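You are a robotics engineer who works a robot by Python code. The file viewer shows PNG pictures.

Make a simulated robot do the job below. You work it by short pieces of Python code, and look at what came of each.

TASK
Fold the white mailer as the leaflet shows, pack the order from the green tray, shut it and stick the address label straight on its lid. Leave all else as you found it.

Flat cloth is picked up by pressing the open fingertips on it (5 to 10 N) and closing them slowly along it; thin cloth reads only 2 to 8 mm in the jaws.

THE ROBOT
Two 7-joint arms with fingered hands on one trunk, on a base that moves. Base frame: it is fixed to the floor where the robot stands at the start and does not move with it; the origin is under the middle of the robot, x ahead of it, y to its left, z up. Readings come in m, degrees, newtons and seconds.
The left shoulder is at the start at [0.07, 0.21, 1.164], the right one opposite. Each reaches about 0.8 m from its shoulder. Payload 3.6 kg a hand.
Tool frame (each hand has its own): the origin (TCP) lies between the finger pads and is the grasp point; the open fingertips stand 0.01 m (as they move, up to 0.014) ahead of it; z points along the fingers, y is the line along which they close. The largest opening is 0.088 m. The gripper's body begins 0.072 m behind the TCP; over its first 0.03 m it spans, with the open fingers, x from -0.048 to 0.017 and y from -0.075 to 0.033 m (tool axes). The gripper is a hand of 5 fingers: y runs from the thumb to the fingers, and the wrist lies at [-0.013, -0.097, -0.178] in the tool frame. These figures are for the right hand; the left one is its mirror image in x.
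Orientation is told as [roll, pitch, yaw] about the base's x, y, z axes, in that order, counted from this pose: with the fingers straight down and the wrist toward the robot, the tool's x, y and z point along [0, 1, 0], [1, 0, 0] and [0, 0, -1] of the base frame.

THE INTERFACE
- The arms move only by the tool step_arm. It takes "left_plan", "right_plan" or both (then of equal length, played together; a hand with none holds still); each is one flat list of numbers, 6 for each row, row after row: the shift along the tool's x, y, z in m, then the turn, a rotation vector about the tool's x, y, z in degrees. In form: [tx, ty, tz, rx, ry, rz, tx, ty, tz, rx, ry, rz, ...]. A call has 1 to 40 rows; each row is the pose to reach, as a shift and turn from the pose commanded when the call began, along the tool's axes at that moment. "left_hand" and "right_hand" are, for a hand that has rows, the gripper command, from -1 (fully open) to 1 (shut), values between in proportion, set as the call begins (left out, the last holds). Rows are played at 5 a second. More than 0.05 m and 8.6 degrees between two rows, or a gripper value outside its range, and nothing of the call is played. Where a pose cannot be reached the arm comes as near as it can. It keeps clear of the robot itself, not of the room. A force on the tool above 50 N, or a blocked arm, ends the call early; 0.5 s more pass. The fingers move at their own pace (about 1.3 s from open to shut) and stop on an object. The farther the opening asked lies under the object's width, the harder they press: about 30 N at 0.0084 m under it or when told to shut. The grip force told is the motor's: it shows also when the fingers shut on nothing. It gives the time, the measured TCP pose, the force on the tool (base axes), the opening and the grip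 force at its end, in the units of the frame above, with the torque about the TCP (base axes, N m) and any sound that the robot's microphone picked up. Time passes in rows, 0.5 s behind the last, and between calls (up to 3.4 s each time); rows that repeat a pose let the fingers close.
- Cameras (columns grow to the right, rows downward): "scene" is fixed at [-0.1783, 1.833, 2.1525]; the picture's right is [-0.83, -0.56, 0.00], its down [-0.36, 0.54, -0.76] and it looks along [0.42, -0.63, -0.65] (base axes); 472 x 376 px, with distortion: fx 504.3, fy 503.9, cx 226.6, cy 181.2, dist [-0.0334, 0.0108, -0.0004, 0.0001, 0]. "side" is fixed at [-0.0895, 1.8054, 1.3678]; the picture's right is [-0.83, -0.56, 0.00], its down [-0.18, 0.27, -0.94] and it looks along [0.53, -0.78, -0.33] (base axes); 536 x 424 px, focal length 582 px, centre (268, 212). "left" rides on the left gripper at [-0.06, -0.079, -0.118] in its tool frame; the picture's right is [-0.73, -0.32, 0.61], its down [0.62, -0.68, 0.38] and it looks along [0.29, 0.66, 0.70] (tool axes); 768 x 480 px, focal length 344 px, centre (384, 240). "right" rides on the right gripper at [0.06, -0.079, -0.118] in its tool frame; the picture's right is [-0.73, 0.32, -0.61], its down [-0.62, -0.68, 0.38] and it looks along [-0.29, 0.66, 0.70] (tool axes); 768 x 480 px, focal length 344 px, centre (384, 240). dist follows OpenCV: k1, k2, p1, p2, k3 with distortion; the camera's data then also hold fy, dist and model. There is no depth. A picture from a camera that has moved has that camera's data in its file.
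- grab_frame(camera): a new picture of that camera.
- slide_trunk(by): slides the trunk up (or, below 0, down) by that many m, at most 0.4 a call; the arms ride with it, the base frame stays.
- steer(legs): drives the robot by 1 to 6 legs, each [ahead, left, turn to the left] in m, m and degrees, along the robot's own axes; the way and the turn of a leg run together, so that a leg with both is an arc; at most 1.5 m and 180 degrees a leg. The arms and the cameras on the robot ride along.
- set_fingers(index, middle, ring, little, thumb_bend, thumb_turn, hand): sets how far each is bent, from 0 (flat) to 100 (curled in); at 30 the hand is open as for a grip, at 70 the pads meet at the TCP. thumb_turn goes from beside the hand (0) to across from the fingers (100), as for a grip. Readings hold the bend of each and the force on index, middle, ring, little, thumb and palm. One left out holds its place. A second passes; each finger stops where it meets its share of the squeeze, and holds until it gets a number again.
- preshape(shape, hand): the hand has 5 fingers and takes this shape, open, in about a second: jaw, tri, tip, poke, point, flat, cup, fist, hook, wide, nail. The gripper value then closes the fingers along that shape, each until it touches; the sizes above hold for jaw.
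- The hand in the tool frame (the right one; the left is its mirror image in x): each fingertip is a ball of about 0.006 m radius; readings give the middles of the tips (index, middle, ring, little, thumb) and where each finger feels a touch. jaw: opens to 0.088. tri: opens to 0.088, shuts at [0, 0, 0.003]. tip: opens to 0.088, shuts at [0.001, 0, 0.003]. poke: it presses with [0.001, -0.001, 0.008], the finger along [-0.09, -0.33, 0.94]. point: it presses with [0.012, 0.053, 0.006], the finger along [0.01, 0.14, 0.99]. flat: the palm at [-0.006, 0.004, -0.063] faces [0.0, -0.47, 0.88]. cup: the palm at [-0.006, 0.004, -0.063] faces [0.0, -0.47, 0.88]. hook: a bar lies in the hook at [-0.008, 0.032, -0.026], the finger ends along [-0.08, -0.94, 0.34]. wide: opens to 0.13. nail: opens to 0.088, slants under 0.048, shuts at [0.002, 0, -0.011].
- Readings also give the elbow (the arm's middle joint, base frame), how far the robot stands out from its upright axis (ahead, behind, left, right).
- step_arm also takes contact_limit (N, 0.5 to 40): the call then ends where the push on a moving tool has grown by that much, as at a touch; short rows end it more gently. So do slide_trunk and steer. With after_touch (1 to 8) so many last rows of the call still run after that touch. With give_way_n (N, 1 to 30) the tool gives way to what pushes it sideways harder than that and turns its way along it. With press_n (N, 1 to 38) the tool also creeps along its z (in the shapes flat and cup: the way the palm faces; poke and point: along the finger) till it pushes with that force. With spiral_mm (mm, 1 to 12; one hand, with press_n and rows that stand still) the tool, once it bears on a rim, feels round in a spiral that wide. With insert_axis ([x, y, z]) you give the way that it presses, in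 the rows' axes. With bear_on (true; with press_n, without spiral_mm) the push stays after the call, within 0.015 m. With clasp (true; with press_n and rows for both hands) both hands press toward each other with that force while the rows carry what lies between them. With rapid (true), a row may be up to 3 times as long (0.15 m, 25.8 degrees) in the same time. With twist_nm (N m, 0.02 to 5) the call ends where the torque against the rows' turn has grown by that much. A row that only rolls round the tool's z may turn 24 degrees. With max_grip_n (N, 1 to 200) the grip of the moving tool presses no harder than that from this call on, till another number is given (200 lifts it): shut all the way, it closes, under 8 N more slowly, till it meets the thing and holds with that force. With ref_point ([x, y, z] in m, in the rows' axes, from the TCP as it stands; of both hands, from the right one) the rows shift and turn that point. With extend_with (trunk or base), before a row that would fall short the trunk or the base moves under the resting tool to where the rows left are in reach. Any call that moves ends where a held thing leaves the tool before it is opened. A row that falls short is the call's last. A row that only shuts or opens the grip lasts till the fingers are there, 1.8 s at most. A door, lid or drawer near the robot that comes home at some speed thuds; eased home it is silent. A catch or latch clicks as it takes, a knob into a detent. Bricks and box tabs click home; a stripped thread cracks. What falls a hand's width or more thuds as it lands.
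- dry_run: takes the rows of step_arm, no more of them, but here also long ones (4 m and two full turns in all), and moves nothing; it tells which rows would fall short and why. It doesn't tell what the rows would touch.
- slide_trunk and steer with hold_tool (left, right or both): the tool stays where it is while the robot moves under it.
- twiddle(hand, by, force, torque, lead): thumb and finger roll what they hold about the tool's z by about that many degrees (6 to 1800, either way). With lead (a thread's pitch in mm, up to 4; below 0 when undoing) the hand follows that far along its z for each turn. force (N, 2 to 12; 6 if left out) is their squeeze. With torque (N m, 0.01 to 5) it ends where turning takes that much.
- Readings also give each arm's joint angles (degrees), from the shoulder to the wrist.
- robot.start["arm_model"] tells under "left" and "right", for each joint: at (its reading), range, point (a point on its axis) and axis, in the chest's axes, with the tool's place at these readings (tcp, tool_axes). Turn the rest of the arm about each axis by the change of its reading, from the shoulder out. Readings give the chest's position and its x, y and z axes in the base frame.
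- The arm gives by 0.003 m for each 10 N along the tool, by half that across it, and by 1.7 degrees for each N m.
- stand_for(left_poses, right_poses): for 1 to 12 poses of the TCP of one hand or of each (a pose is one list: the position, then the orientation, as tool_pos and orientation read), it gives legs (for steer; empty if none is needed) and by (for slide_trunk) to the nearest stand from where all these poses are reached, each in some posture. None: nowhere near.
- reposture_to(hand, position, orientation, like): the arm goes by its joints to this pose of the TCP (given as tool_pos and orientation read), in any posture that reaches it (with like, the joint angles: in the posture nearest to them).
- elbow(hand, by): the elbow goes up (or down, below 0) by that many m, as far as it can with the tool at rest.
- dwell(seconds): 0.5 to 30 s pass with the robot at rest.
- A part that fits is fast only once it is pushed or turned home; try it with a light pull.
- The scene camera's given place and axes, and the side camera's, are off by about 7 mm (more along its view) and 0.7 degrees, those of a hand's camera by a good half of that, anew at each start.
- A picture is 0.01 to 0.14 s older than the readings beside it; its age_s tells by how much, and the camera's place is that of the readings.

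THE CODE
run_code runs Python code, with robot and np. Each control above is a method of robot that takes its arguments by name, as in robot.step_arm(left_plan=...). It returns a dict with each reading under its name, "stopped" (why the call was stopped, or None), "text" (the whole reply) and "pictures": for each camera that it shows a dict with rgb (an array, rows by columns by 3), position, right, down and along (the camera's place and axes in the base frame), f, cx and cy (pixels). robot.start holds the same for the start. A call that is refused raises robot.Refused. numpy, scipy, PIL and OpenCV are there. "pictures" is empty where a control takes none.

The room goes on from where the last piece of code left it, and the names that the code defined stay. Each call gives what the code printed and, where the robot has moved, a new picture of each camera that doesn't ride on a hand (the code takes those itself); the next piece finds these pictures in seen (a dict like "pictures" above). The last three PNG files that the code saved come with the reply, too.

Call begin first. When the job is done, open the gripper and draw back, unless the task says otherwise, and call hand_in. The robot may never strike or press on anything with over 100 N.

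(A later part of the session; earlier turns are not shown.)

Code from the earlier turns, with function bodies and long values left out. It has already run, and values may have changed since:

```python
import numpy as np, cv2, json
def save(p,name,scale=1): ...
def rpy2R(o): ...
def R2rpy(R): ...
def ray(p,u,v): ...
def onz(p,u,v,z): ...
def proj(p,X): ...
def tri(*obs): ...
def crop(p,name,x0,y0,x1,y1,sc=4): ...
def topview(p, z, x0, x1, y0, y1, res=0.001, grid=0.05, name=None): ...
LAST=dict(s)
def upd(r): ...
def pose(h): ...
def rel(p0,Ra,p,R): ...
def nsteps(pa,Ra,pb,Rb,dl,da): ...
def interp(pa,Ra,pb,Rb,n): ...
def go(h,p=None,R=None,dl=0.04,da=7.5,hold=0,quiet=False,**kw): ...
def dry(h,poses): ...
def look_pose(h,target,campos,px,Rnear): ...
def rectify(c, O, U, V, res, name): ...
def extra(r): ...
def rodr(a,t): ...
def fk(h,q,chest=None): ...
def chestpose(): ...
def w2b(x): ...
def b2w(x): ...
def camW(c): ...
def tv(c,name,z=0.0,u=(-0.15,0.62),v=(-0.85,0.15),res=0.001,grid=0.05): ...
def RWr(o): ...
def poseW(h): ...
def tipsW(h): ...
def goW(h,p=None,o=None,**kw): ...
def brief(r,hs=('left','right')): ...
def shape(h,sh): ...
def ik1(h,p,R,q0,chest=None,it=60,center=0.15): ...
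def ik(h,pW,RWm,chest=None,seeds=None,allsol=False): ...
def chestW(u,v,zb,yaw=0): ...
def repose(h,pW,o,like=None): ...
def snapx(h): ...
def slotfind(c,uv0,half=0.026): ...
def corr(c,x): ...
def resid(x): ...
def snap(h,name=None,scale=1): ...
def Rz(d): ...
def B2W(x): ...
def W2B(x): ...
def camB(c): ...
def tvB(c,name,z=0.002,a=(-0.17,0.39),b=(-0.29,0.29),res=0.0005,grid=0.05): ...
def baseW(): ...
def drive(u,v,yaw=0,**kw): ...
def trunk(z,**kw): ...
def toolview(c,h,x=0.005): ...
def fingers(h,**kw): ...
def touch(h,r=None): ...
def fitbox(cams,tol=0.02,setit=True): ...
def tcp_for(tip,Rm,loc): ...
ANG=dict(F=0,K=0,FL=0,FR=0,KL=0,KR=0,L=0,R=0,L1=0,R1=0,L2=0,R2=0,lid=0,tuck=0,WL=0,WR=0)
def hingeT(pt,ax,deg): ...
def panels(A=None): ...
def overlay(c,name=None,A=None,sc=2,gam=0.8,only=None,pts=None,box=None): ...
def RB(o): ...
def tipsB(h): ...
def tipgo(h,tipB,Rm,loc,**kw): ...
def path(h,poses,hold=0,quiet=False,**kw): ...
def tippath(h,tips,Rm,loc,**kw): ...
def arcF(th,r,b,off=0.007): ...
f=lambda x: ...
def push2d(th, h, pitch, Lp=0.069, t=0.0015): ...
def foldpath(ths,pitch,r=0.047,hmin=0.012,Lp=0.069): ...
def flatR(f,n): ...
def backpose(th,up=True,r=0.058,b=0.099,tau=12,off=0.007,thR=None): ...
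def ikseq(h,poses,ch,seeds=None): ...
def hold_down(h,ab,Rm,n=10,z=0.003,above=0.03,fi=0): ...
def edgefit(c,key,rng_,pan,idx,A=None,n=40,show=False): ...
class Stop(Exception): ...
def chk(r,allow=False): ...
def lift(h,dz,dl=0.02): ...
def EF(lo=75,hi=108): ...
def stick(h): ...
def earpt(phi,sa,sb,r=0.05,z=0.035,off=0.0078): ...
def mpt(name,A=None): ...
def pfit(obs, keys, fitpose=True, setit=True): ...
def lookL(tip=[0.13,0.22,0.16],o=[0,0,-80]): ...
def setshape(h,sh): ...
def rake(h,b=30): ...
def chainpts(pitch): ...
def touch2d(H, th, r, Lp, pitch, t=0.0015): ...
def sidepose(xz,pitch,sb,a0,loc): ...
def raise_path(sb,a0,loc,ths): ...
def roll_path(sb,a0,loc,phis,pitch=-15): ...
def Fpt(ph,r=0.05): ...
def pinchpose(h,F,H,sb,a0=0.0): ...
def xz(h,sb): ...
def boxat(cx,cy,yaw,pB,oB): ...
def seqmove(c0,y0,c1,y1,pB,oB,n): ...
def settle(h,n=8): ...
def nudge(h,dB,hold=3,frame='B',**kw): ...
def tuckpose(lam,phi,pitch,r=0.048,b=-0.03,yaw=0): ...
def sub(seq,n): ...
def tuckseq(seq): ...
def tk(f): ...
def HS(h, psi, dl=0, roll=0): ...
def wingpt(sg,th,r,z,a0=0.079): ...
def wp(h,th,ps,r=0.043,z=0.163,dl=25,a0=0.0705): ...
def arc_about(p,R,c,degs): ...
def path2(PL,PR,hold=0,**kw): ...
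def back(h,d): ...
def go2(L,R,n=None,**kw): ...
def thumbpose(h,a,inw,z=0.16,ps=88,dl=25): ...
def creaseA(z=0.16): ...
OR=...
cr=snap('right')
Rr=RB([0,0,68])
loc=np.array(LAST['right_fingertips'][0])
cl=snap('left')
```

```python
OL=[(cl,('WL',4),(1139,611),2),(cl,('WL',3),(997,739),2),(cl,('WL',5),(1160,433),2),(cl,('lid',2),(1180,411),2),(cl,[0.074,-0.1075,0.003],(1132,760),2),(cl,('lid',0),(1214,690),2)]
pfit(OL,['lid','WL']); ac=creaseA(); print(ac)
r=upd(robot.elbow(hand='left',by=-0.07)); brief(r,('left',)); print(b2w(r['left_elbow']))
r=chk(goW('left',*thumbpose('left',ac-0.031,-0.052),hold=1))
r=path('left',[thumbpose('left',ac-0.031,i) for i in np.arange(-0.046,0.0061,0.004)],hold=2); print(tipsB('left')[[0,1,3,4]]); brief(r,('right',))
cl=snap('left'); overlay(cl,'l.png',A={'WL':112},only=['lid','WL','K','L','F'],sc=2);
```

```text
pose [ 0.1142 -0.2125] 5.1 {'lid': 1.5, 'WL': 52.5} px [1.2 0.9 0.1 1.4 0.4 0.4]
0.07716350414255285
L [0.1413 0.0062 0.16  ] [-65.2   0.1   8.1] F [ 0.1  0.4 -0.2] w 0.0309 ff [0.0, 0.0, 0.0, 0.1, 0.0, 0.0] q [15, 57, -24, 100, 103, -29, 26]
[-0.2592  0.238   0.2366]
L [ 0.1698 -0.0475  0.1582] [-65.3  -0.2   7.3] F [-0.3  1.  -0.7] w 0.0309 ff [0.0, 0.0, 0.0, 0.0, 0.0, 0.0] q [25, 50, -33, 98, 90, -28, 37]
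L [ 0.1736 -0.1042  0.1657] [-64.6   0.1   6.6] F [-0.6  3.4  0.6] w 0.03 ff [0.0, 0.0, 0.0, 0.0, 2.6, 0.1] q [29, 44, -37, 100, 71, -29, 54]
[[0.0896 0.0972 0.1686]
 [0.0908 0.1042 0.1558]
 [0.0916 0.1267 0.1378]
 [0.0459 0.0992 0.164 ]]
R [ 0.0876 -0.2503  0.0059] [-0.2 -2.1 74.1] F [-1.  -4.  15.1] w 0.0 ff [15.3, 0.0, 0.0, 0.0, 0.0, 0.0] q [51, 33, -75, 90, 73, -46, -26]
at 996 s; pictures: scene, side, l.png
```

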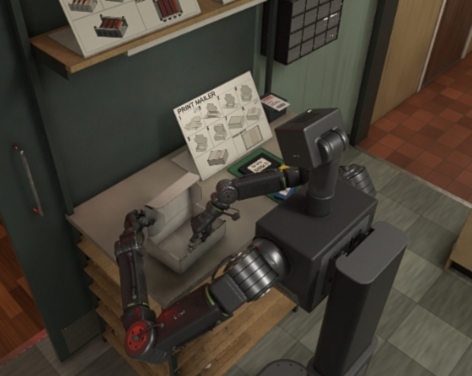

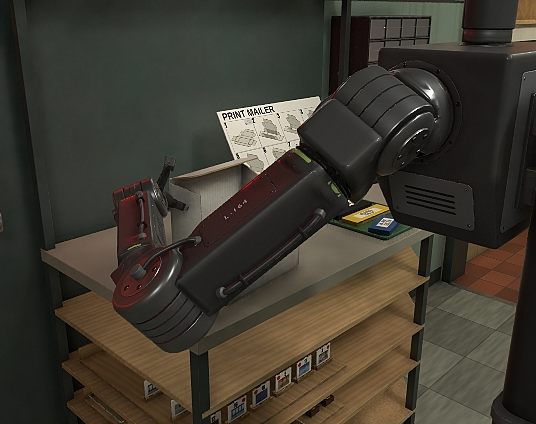

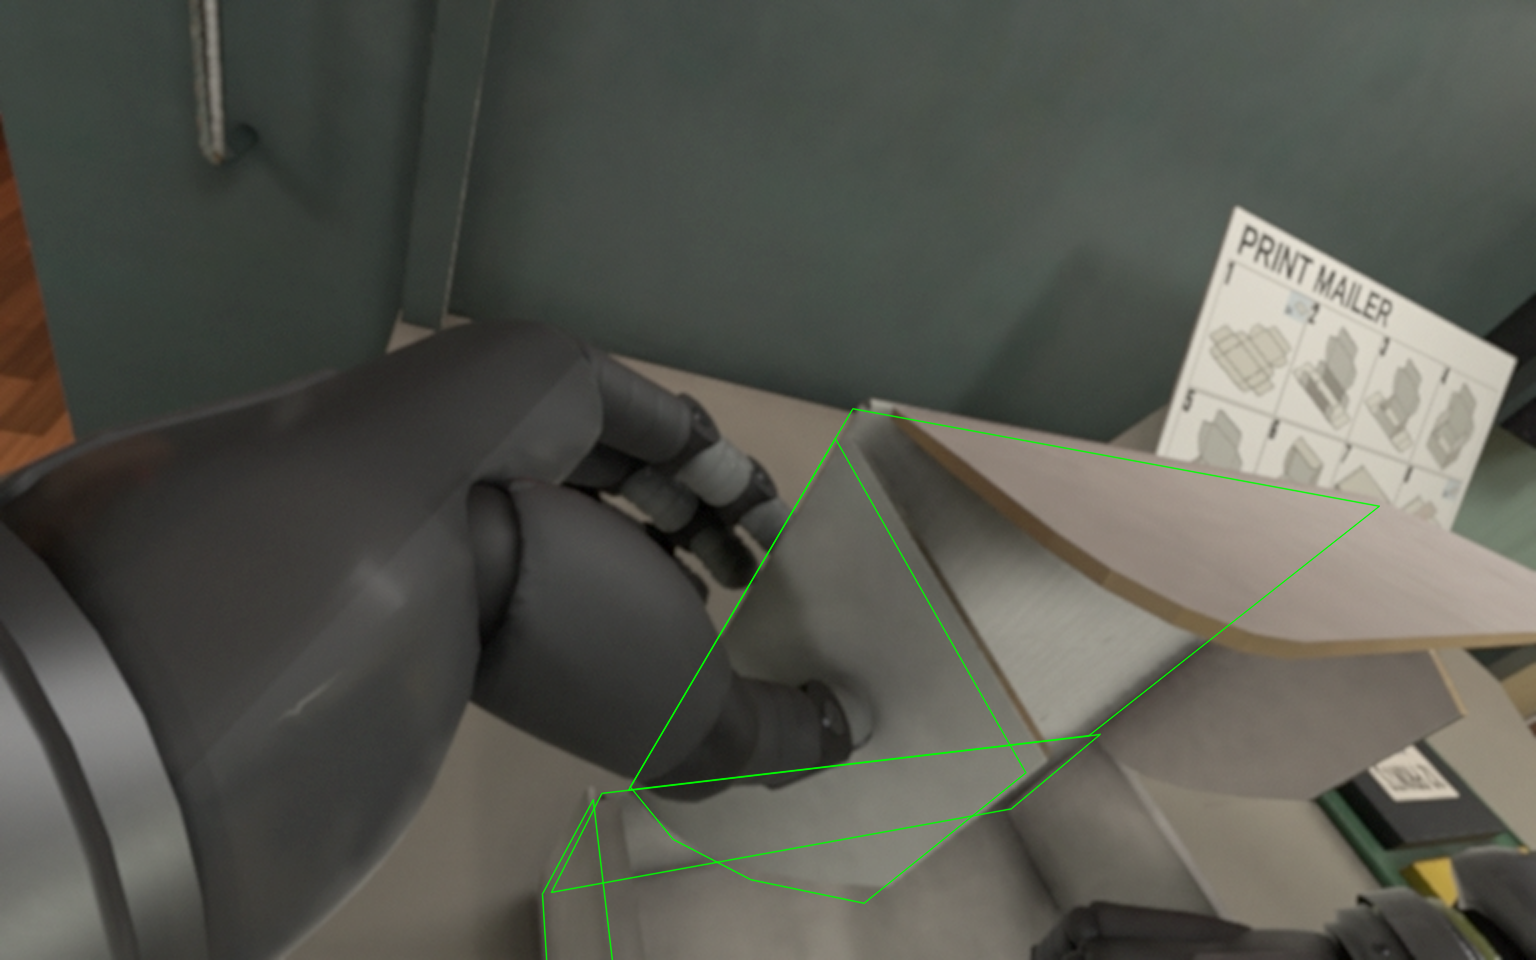

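```python
r=path('left',[thumbpose('left',0.046,i,z=0.163) for i in (0.009,0.013,0.017,0.020,0.023,0.026)],hold=2); print(tipsB('left')[[0,1,3,4]])
cl=snap('left'); overlay(cl,'l1.png',A={'WL':136,'lid':-1},only=['lid','WL','K','L','F'],sc=1.5)
r=path('left',[thumbpose('left',0.046,i,z=0.163) for i in (0.015,0.005,-0.005,-0.015,-0.025,-0.035)],hold=2)
cl=snap('left'); overlay(cl,'l.png',A={'WL':95,'lid':-1},only=['lid','WL','K','L','F'],sc=2);
cr=snap('right'); overlay(cr,'o.png',A={'WL':95,'lid':-1},only=['lid','WL','K','L'],sc=1.5);
```

```text
L [ 0.1757 -0.1237  0.1627] [-65.1   0.    7.5] F [-1.3  2.4  0.4] w 0.0308 ff [0.0, 0.1, 0.1, 0.0, 2.9, 0.0] q [28, 41, -37, 101, 64, -30, 59]
[[0.09   0.078  0.1657]
 [0.0911 0.0849 0.1528]
 [0.0917 0.1073 0.1346]
 [0.0463 0.0793 0.161 ]]
L [ 0.1733 -0.0646  0.1666] [-65.    0.1   7. ] F [-0.3  0.4 -0.3] w 0.0318 ff [0.1, 0.0, 0.1, 0.0, 0.0, 0.1] q [27, 49, -34, 99, 84, -28, 43]
at 1000 s; pictures: scene, side, l1.png, l.png, o.png
```

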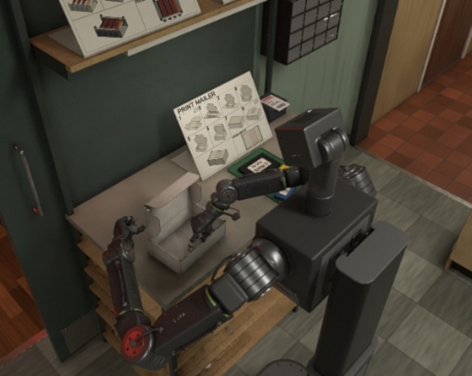

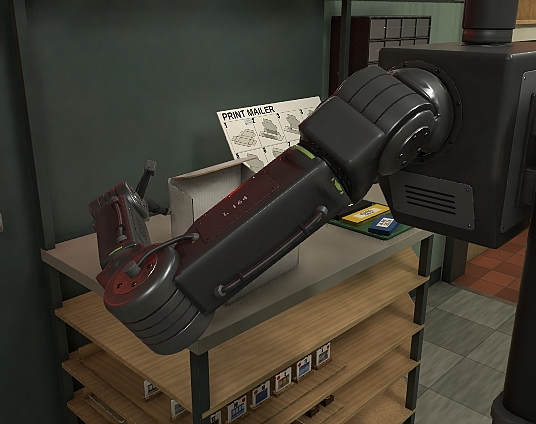

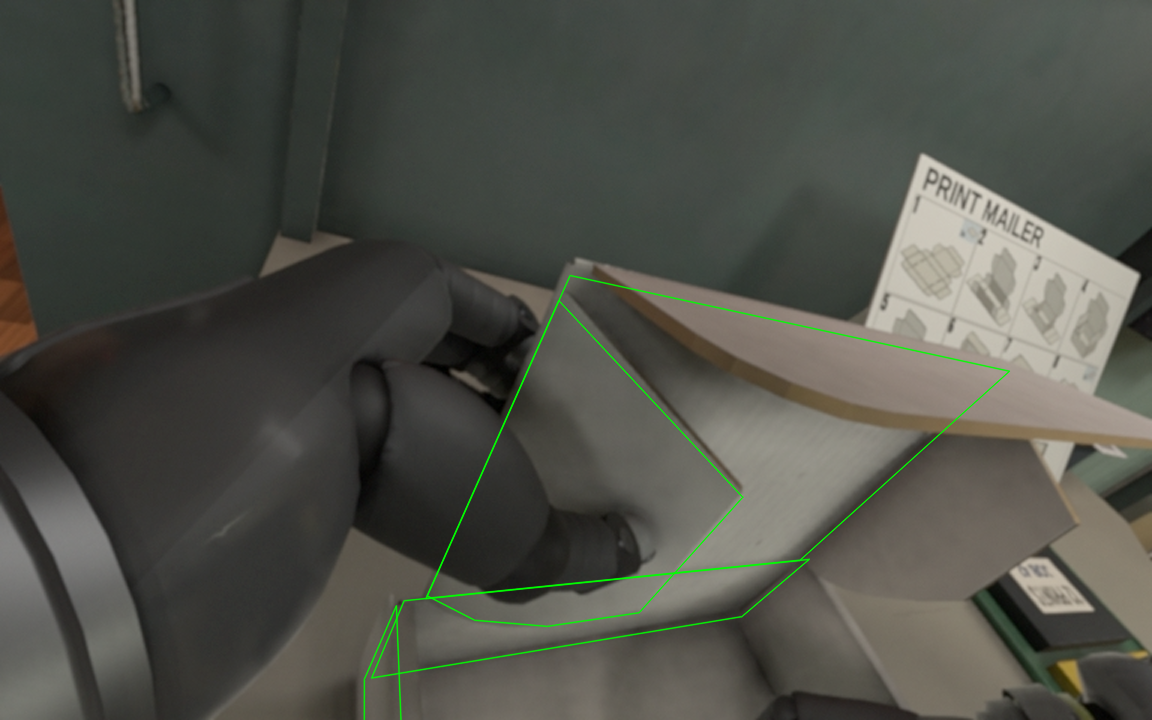

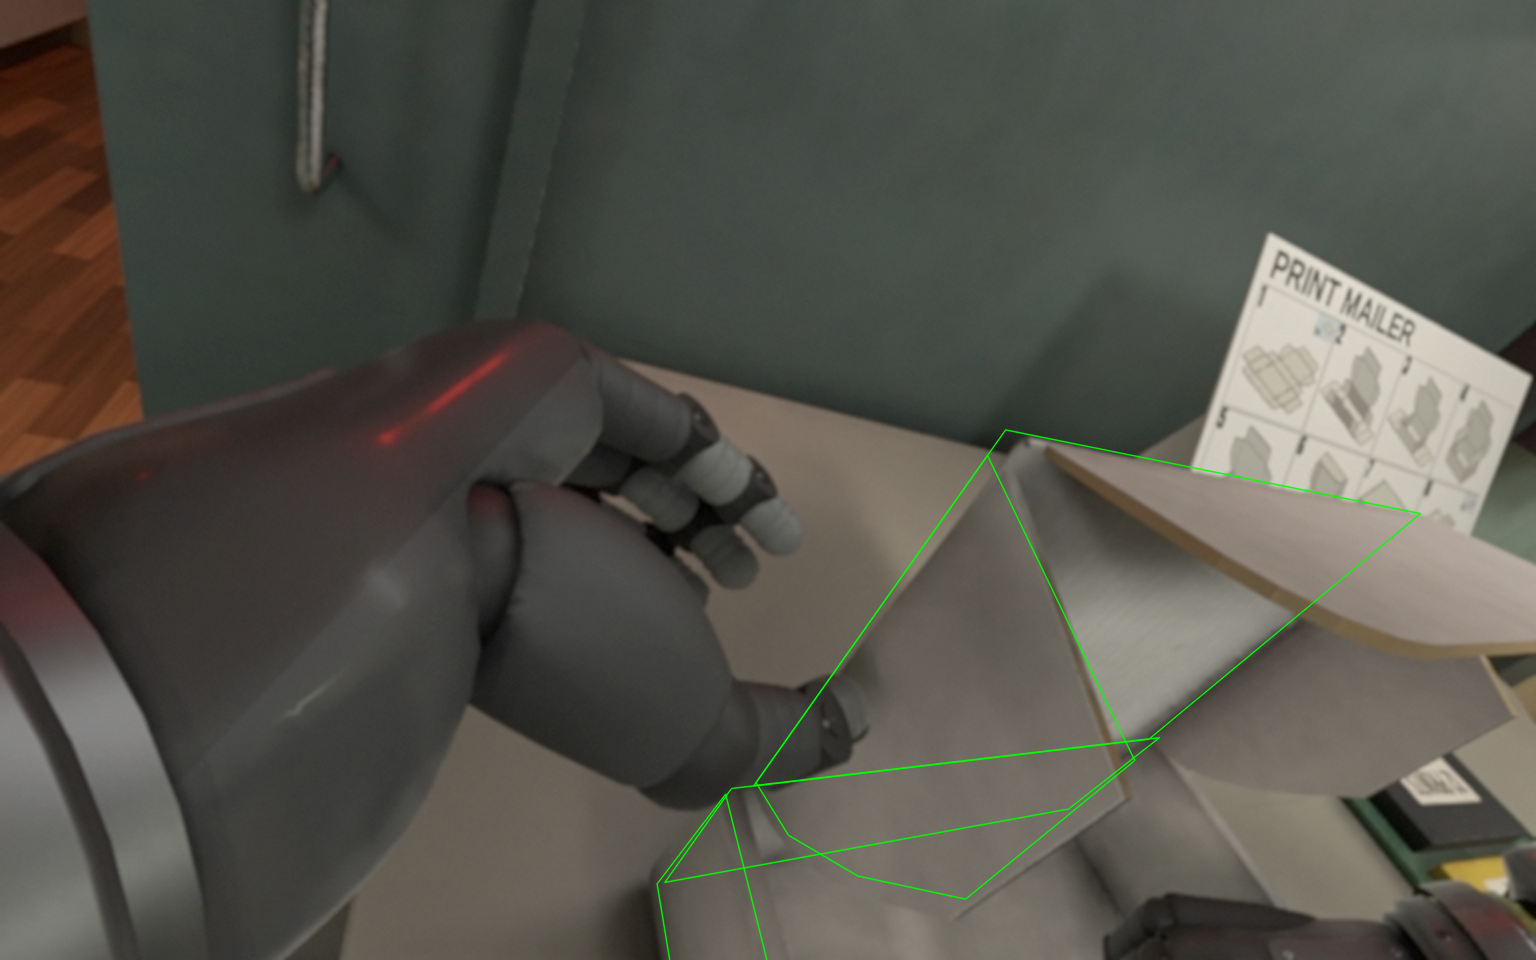

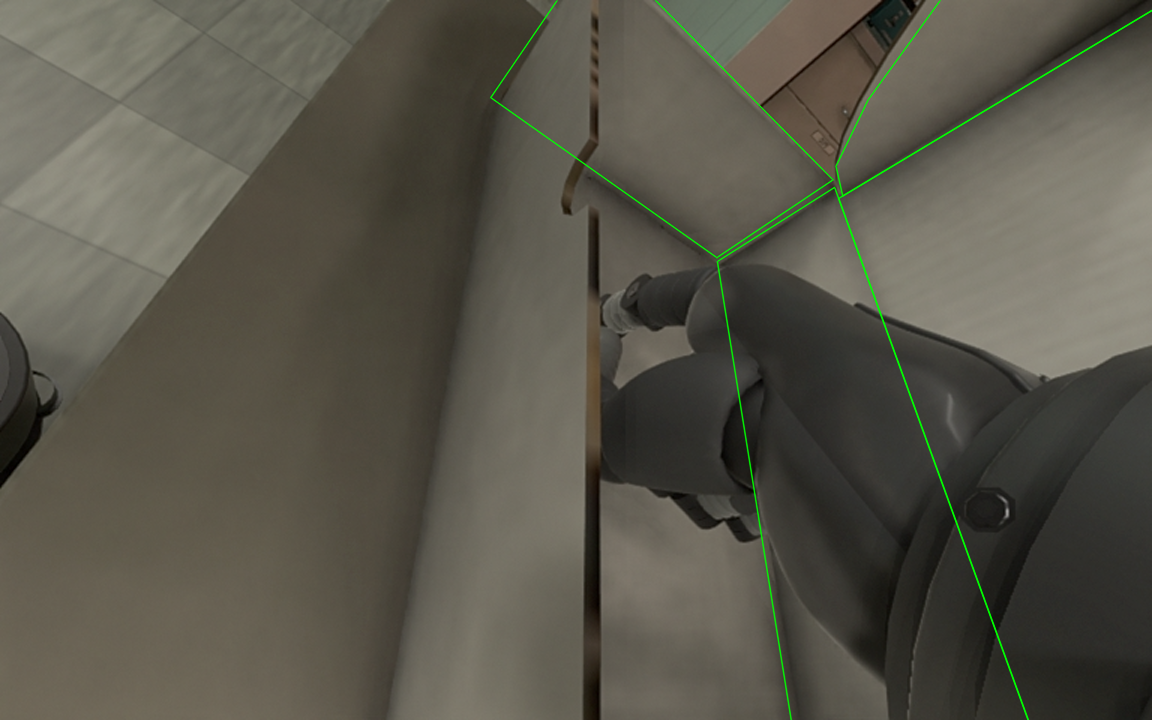

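```python
OL=[(cl,('WL',4),(1128,797),2),(cl,('WL',3),(955,919),2),(cl,('WL',5),(1008,474),2),(cl,('lid',2),(1030,441),2),(cl,[0.074,-0.1075,0.003],(1072,815),2),(cl,('lid',0),(1155,740),2),(cl,('WR',4),(1513,716),2),(cl,('WR',3),(1362,796),2)]
pfit(OL,['lid','WL','WR'],setit=False)
```

```text
pose [ 0.1134 -0.2158] 5.0 {'lid': 0.6, 'WL': 88.0, 'WR': 109.2} px [2.2 1.4 1.6 2.7 1.9 0.3 1.6 2.9]
at 1000 s; pictures: none, as the robot has not moved
```

```python
r=path('left',[(B2W([0.0,0.19,0.17]),HS('left',-70,25)),(B2W([-0.035,0.125,0.165]),HS('left',-45,25))],hold=2)
cl2=snap('left'); print(camB(cl2)['position']); overlay(cl2,'l.png',A={'WL':90,'WR':96,'lid':1},only=['lid','WL','WR','K','L','F','tuck'],sc=2); save(cl2,'l2.png',2)
```

```text
L [ 0.0652 -0.0906  0.1649] [-65.2  -0.3  50.1] F [ 0.1 -0.4  0. ] w 0.0319 ff [0.0, 0.0, 0.0, 0.1, 0.1, 0.0] q [-13, 11, -16, 137, -18, -55, 98]
[-0.1472  0.1252  0.2667]
at 1003 s; pictures: scene, side, l.png, l2.png
```

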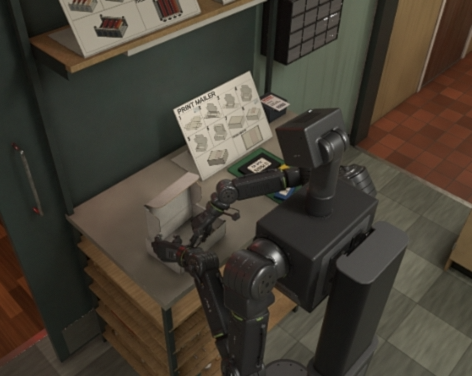

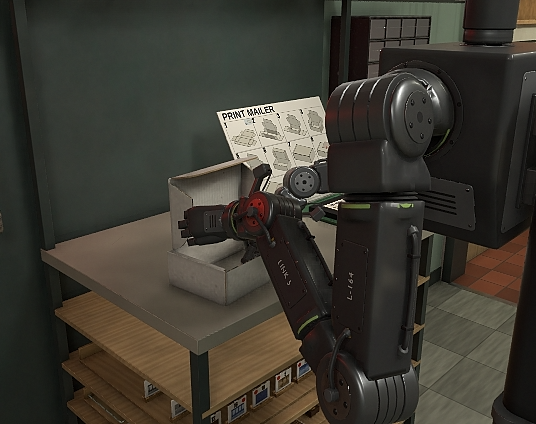

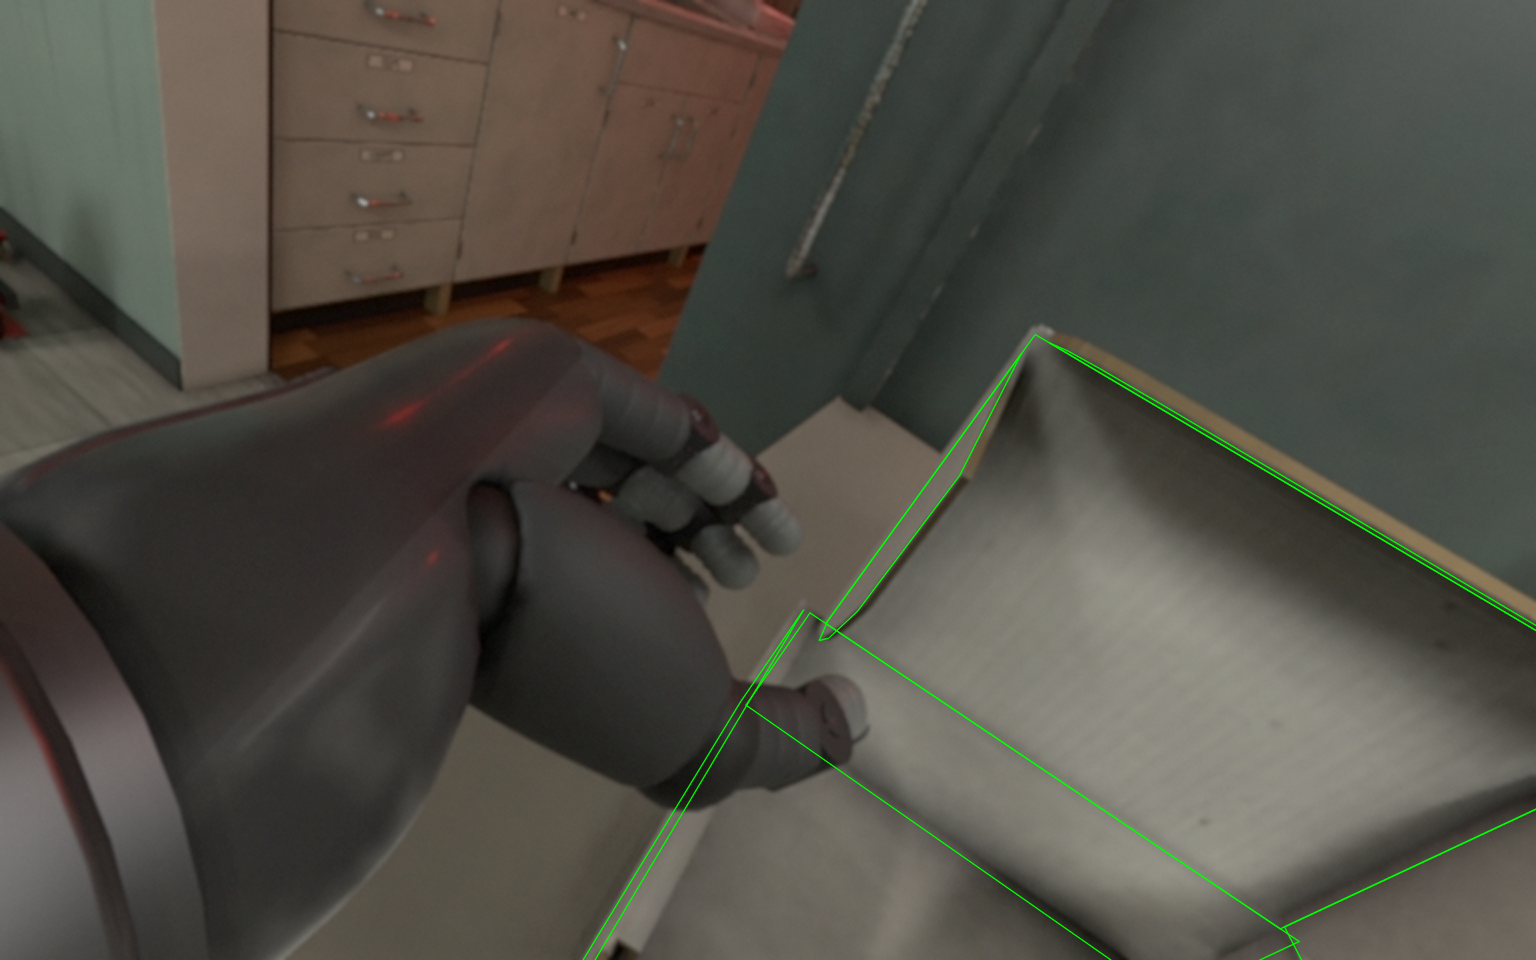

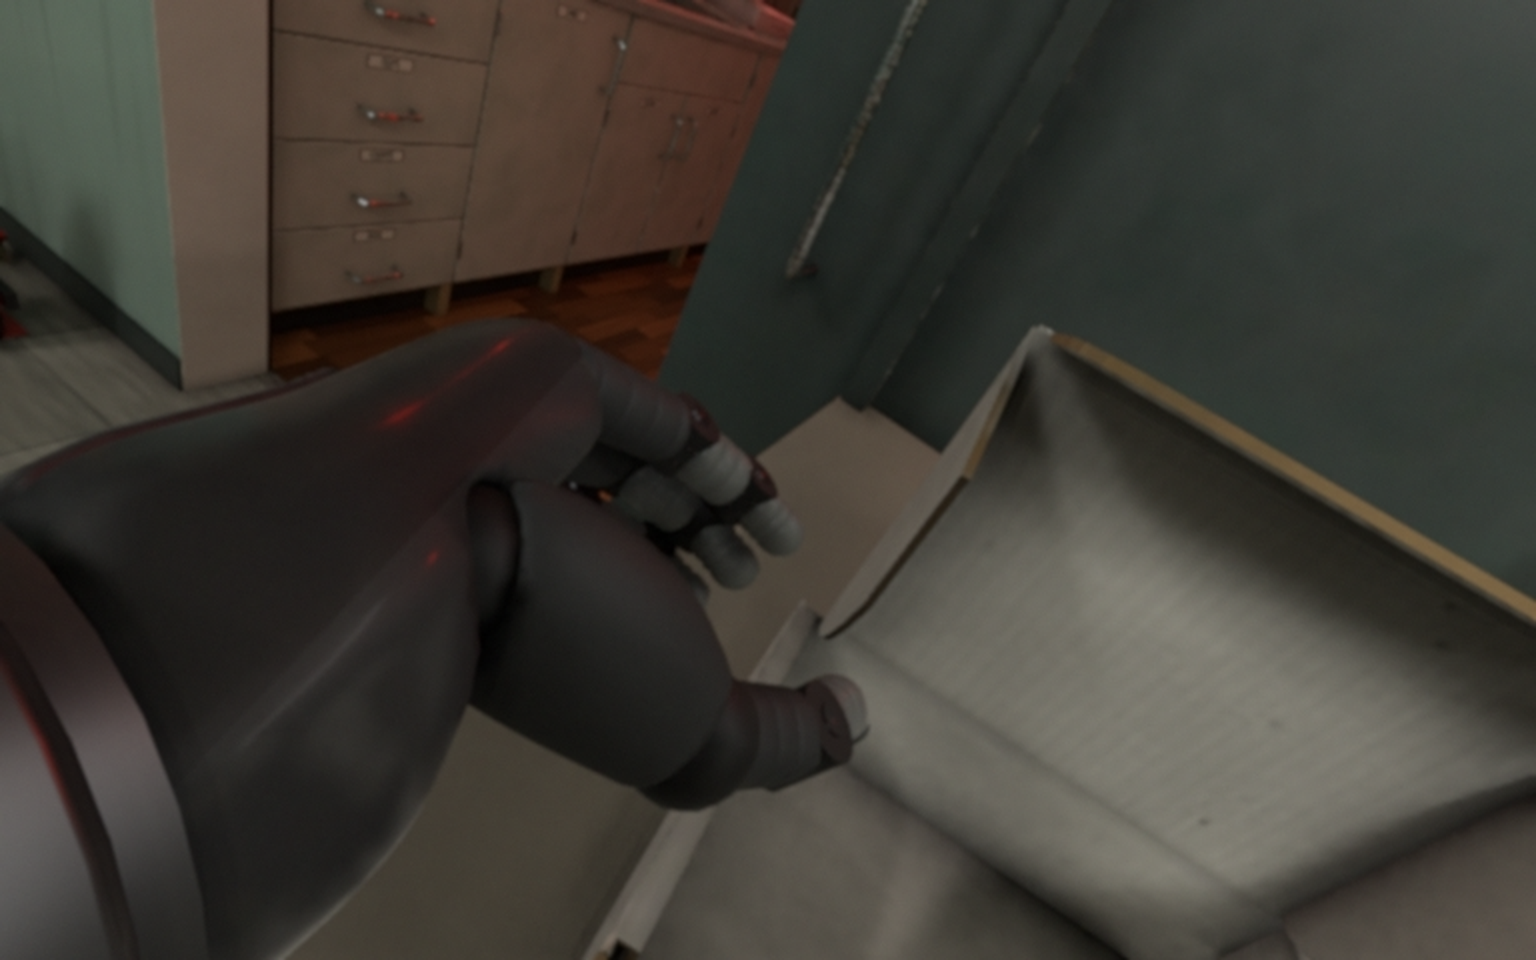

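```python
r=path('left',[(B2W([0.0,0.19,0.17]),HS('left',-70,25)),thumbpose('left',0.046,-0.04,z=0.163)],hold=1)
r=path('left',[thumbpose('left',0.046,i,z=0.163) for i in (-0.028,-0.016,-0.005,0.004,0.012,0.018,0.023,0.027,0.030)],hold=2); print(tipsB('left')[[0,1,3,4]])
r=path('left',[thumbpose('left',0.046,i,z=0.163) for i in (0.015,0.0,-0.015,-0.03,-0.045)]+[(B2W([0.0,0.19,0.17]),HS('left',-70,25)),(B2W([-0.035,0.125,0.165]),HS('left',-45,25))],hold=2)
cl2=snap('left'); print(camB(cl2)['position']); overlay(cl2,'l.png',A={'WL':95,'WR':96,'lid':1},only=['lid','WL','WR','K','L','F','tuck'],sc=3,box=(330,130,768,480));
```

```text
L [ 0.173  -0.0609  0.1622] [-65.    0.2   7.3] F [-0.2  0.2  0. ] w 0.0319 ff [0.1, 0.1, 0.1, 0.0, 0.0, 0.0] q [32, 54, -43, 99, 89, -23, 43]
L [ 0.1737 -0.1284  0.1647] [-65.    0.2   7.3] F [-0.3  3.1 -0.6] w 0.0333 ff [0.5, 0.1, 0.0, 0.0, 2.3, 0.1] q [33, 45, -45, 102, 62, -26, 65]
[[0.0895 0.0735 0.167 ]
 [0.0887 0.0803 0.1548]
 [0.0892 0.1028 0.1366]
 [0.044  0.0762 0.1637]]
L [ 0.0679 -0.0901  0.1623] [-65.1  -0.4  49.8] F [ 1.1 -0.1  0.2] w 0.0313 ff [0.1, 0.1, 0.1, 0.1, 0.0, 0.0] q [-11, 16, -19, 137, -19, -56, 103]
[-0.1455  0.1259  0.2658]
at 1011 s; pictures: scene, side, l.png
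```

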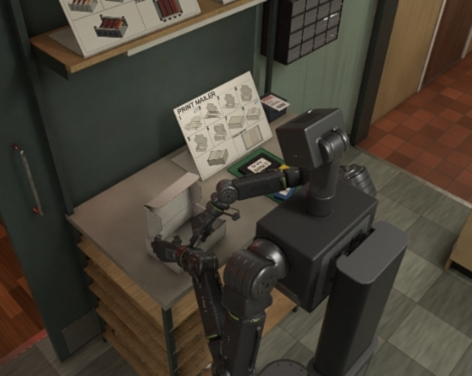

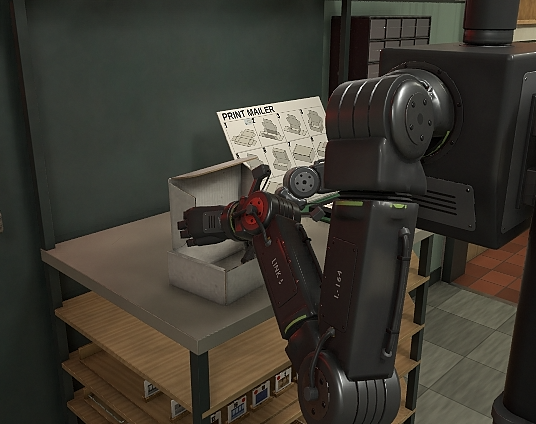

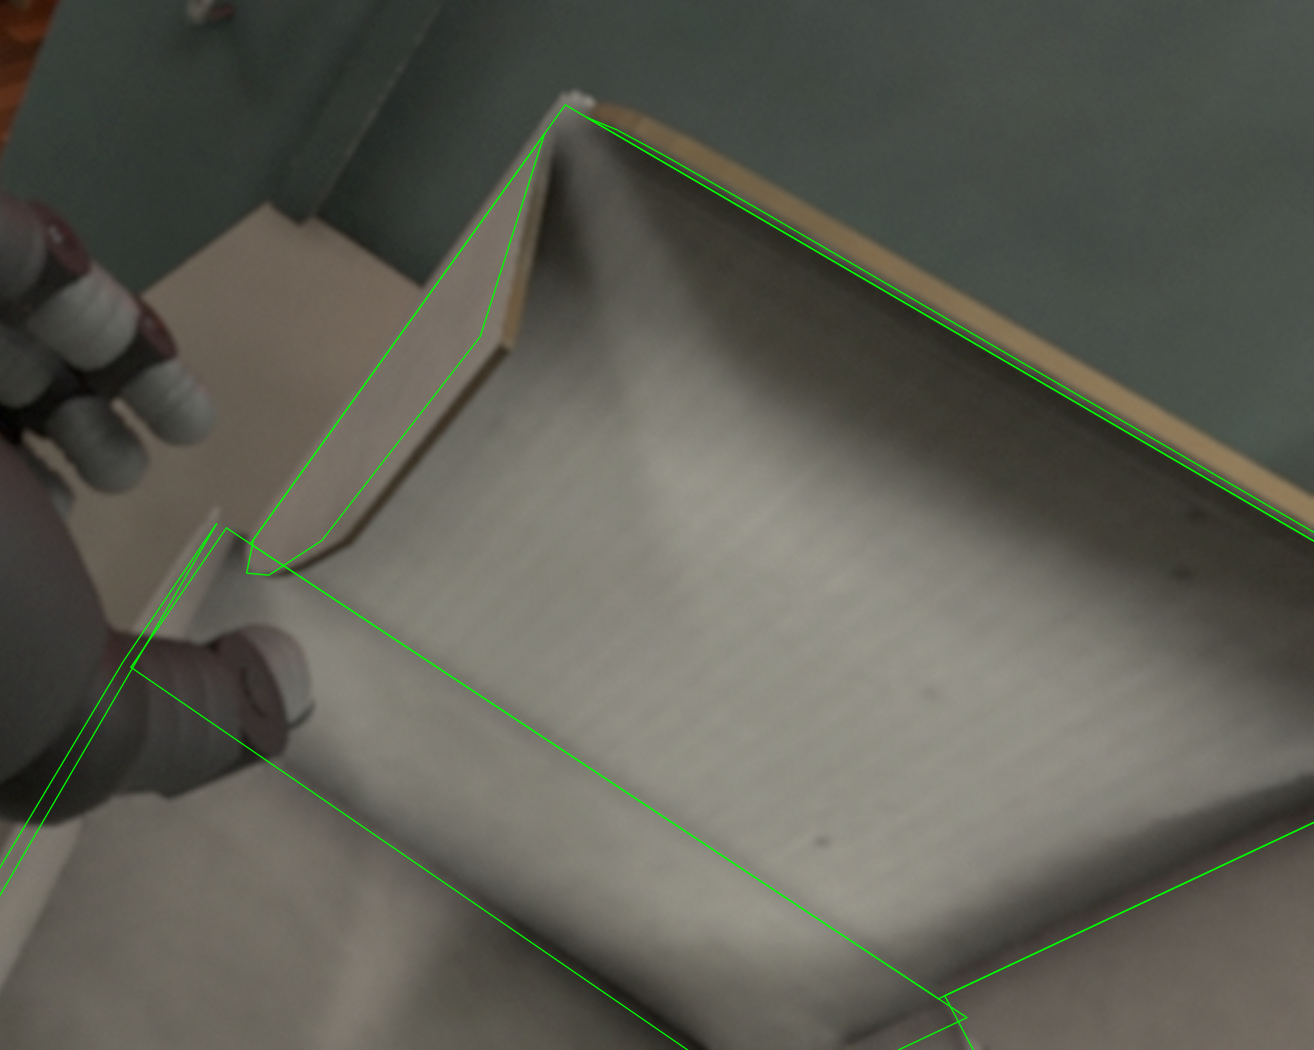

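```python
ANG.update(WL=99,WR=97,lid=1)
r=path('left',[(B2W([-0.02,0.20,0.18]),HS('left',-55,30)),(B2W([0.0,0.28,0.2]),HS('left',-60,45))],hold=0)
r=nudge('right',[-0.003,0,0.02],hold=0,dl=0.01,quiet=True)
r=nudge('right',[-0.02,0,0.08],hold=0,dl=0.02,quiet=True)
r=nudge('right',[-0.03,-0.12,0.06],hold=0,dl=0.03,quiet=True)
r=goW('right',[0.06,-0.50,0.20],[0,0,45],hold=1)
setshape('right','jaw')
cr=snap('right','r.png',2)
r=goW('right',[0.10,-0.70,0.18],[0,0,20],hold=2)
cr2=snap('right','r2.png',2)
```

```text
L [0.0894 0.0629 0.2062] [-44.9   0.4  35. ] F [-0.1 -0.   0.3] w 0.0313 ff [0.1, 0.1, 0.0, 0.0, 0.0, 0.0] q [-5, 61, 3, 131, 40, -57, 90]
R [ 0.0588 -0.4954  0.1961] [ 0.1  0.2 45.2] F [-0.   0.1  0.5] w 0.0 ff [0.0, 0.0, 0.1, 0.0, 0.0, 0.0] q [57, 79, -59, 119, 90, -55, -9]
right jaw [31.0, 30.0, 30.0, 31.0, 34.0, 97.0] [[0.005, 0.0487, 0.0033], [-0.0092, 0.0495, 0.0029], [-0.0231, 0.0504, 0.0], [-0.0363, 0.0478, -0.0158], [0.0, -0.0501, 0.0006]]
R [ 0.0992 -0.6995  0.181 ] [-0.2 -0.1 19.7] F [ 0.4 -0.3  0.8] w 0.0824 ff [0.0, 0.0, 0.0, 0.0, 0.0, 0.0] q [52, 86, -57, 91, 99, -50, -20]
at 1024 s; pictures: scene, side, r.png, r2.png
```

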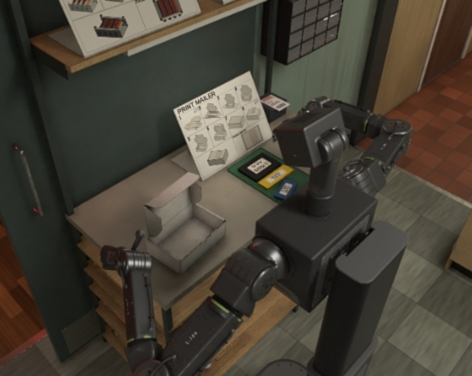

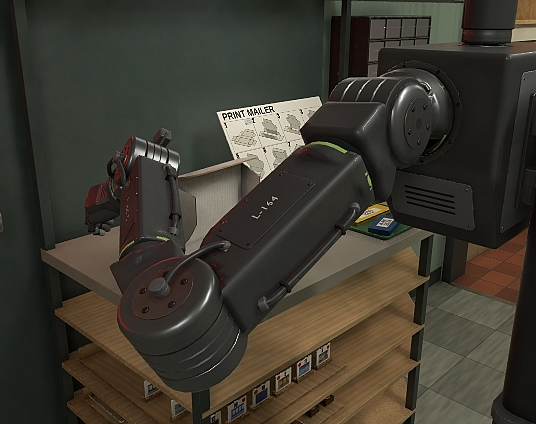

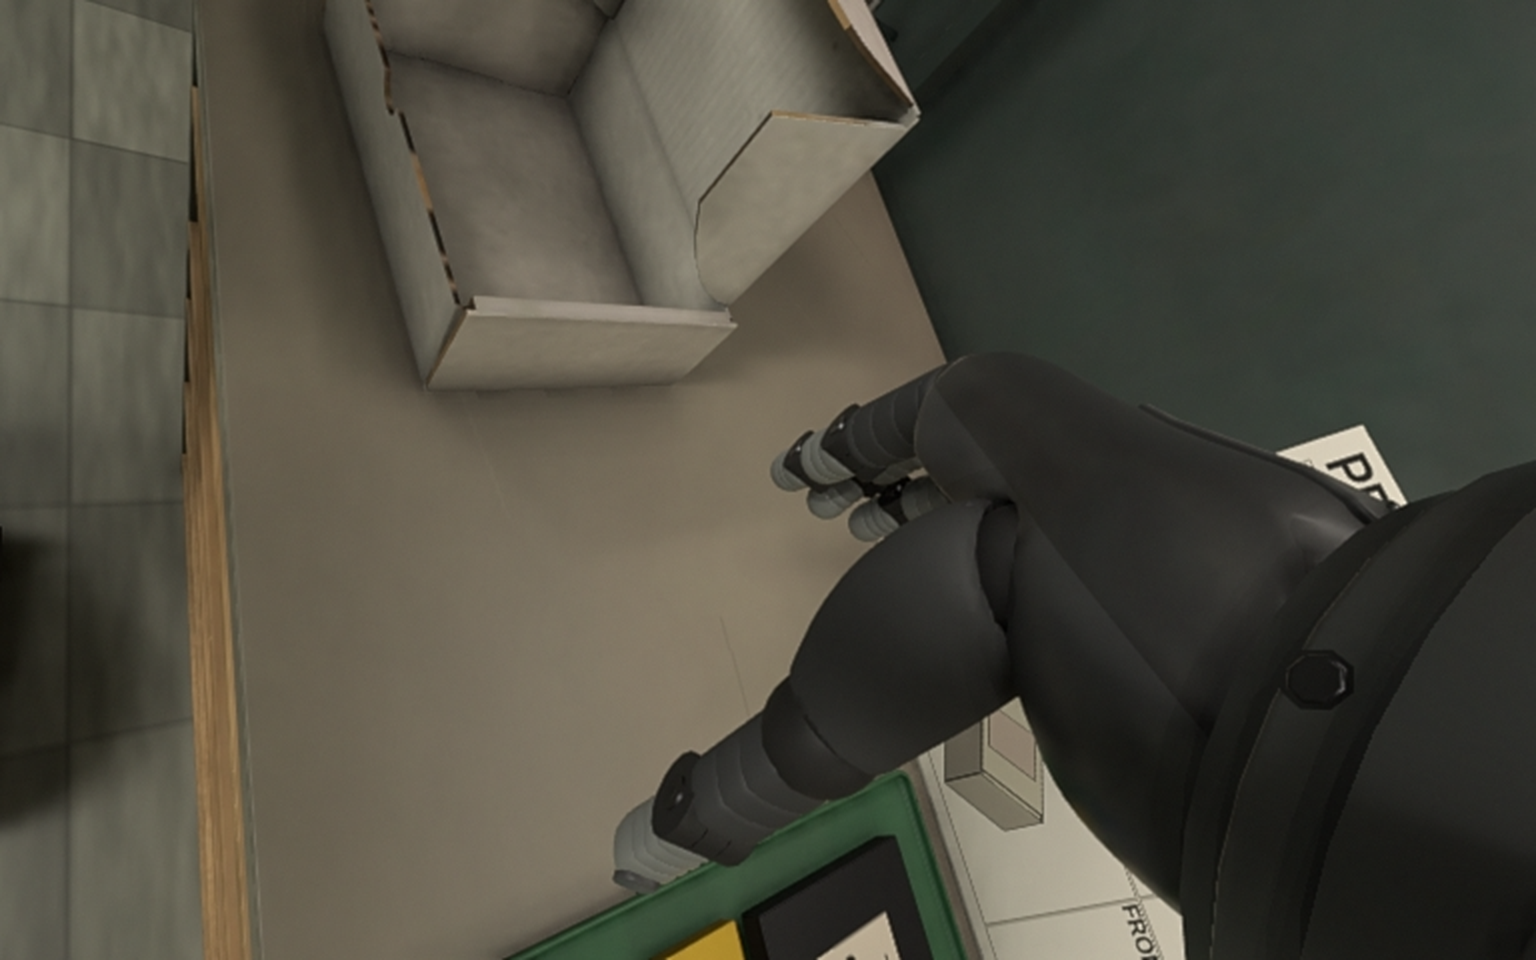

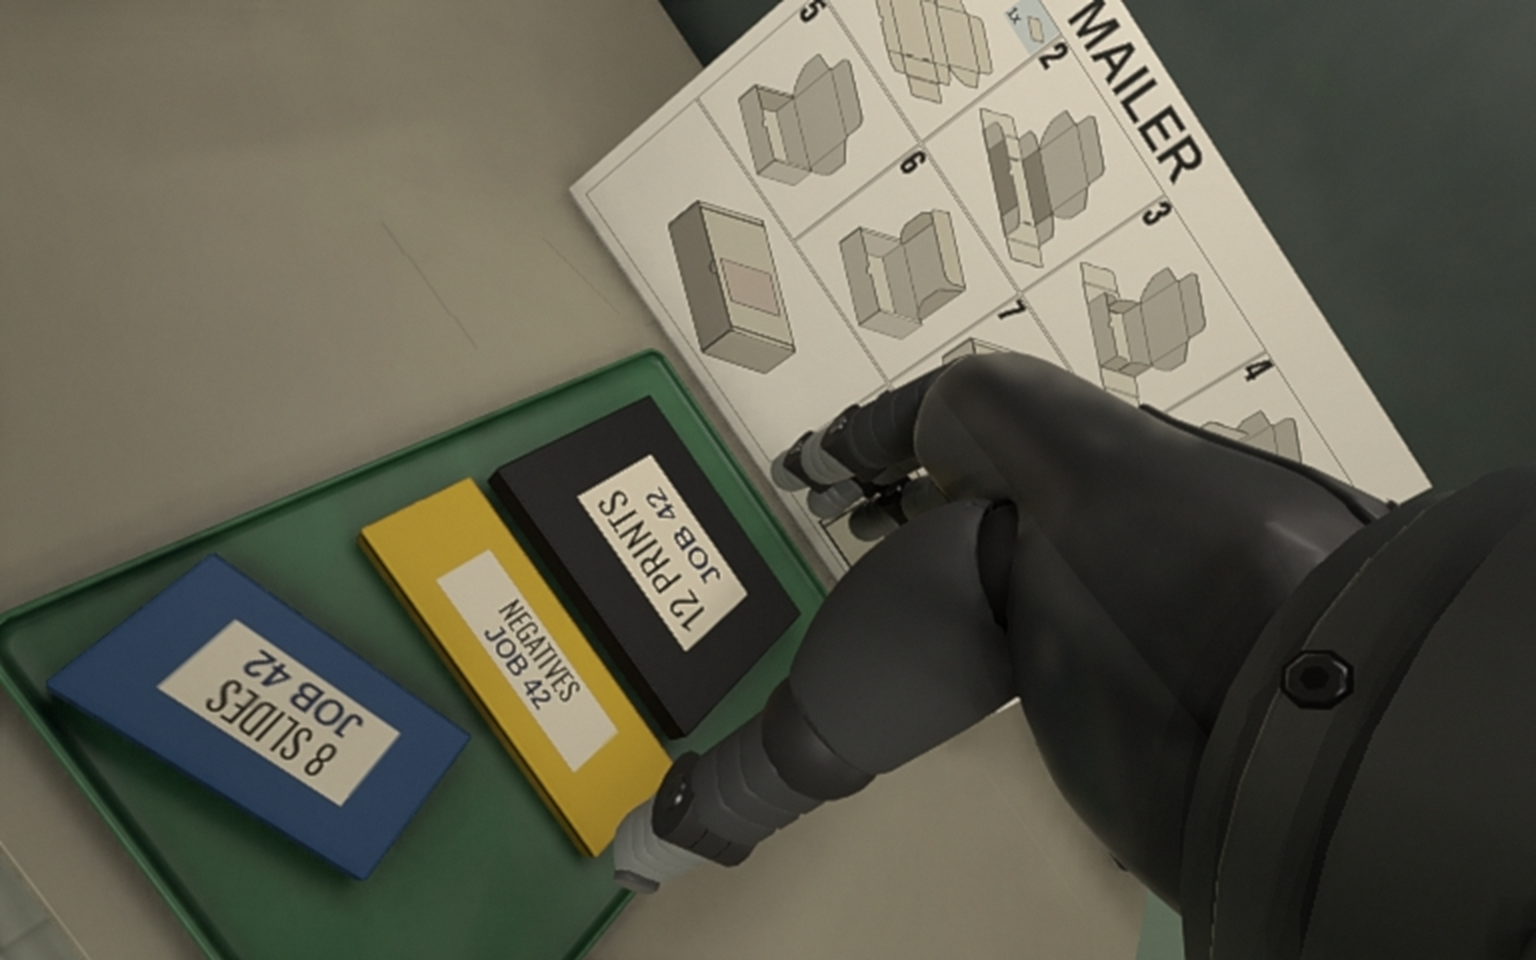

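```python
r=goW('right',[0.13,-0.83,0.13],[0,0,45],hold=2)
cr3=snap('right','r3.png',2)
r=goW('right',[0.06,-0.80,0.16],[0,-25,0],hold=2)
cr4=snap('right','r4.png',2)
```

```text
R [ 0.1303 -0.8085  0.1373] [ 0.1  0.1 40.7] F [ 0.  -0.6 -0.7] w 0.0824 ff [0.0, 0.1, 0.0, 0.0, 0.0, 0.0] q [72, 53, -56, 12, 106, -81, -89]
  >> right hand out of reach, approached as far as the arm can: row 4 (row 4: joint 6 at its end (1 is at the shoulder); short by 0.025 m and 4.0 degrees)
R [ 0.0586 -0.7999  0.1609] [ -0.  -25.   -0.2] F [1.  0.5 0.9] w 0.0824 ff [0.0, 0.0, 0.1, 0.0, 0.0, 0.0] q [75, 101, -101, 92, 165, -9, -77]
at 1028 s; pictures: scene, side, r3.png, r4.png
```

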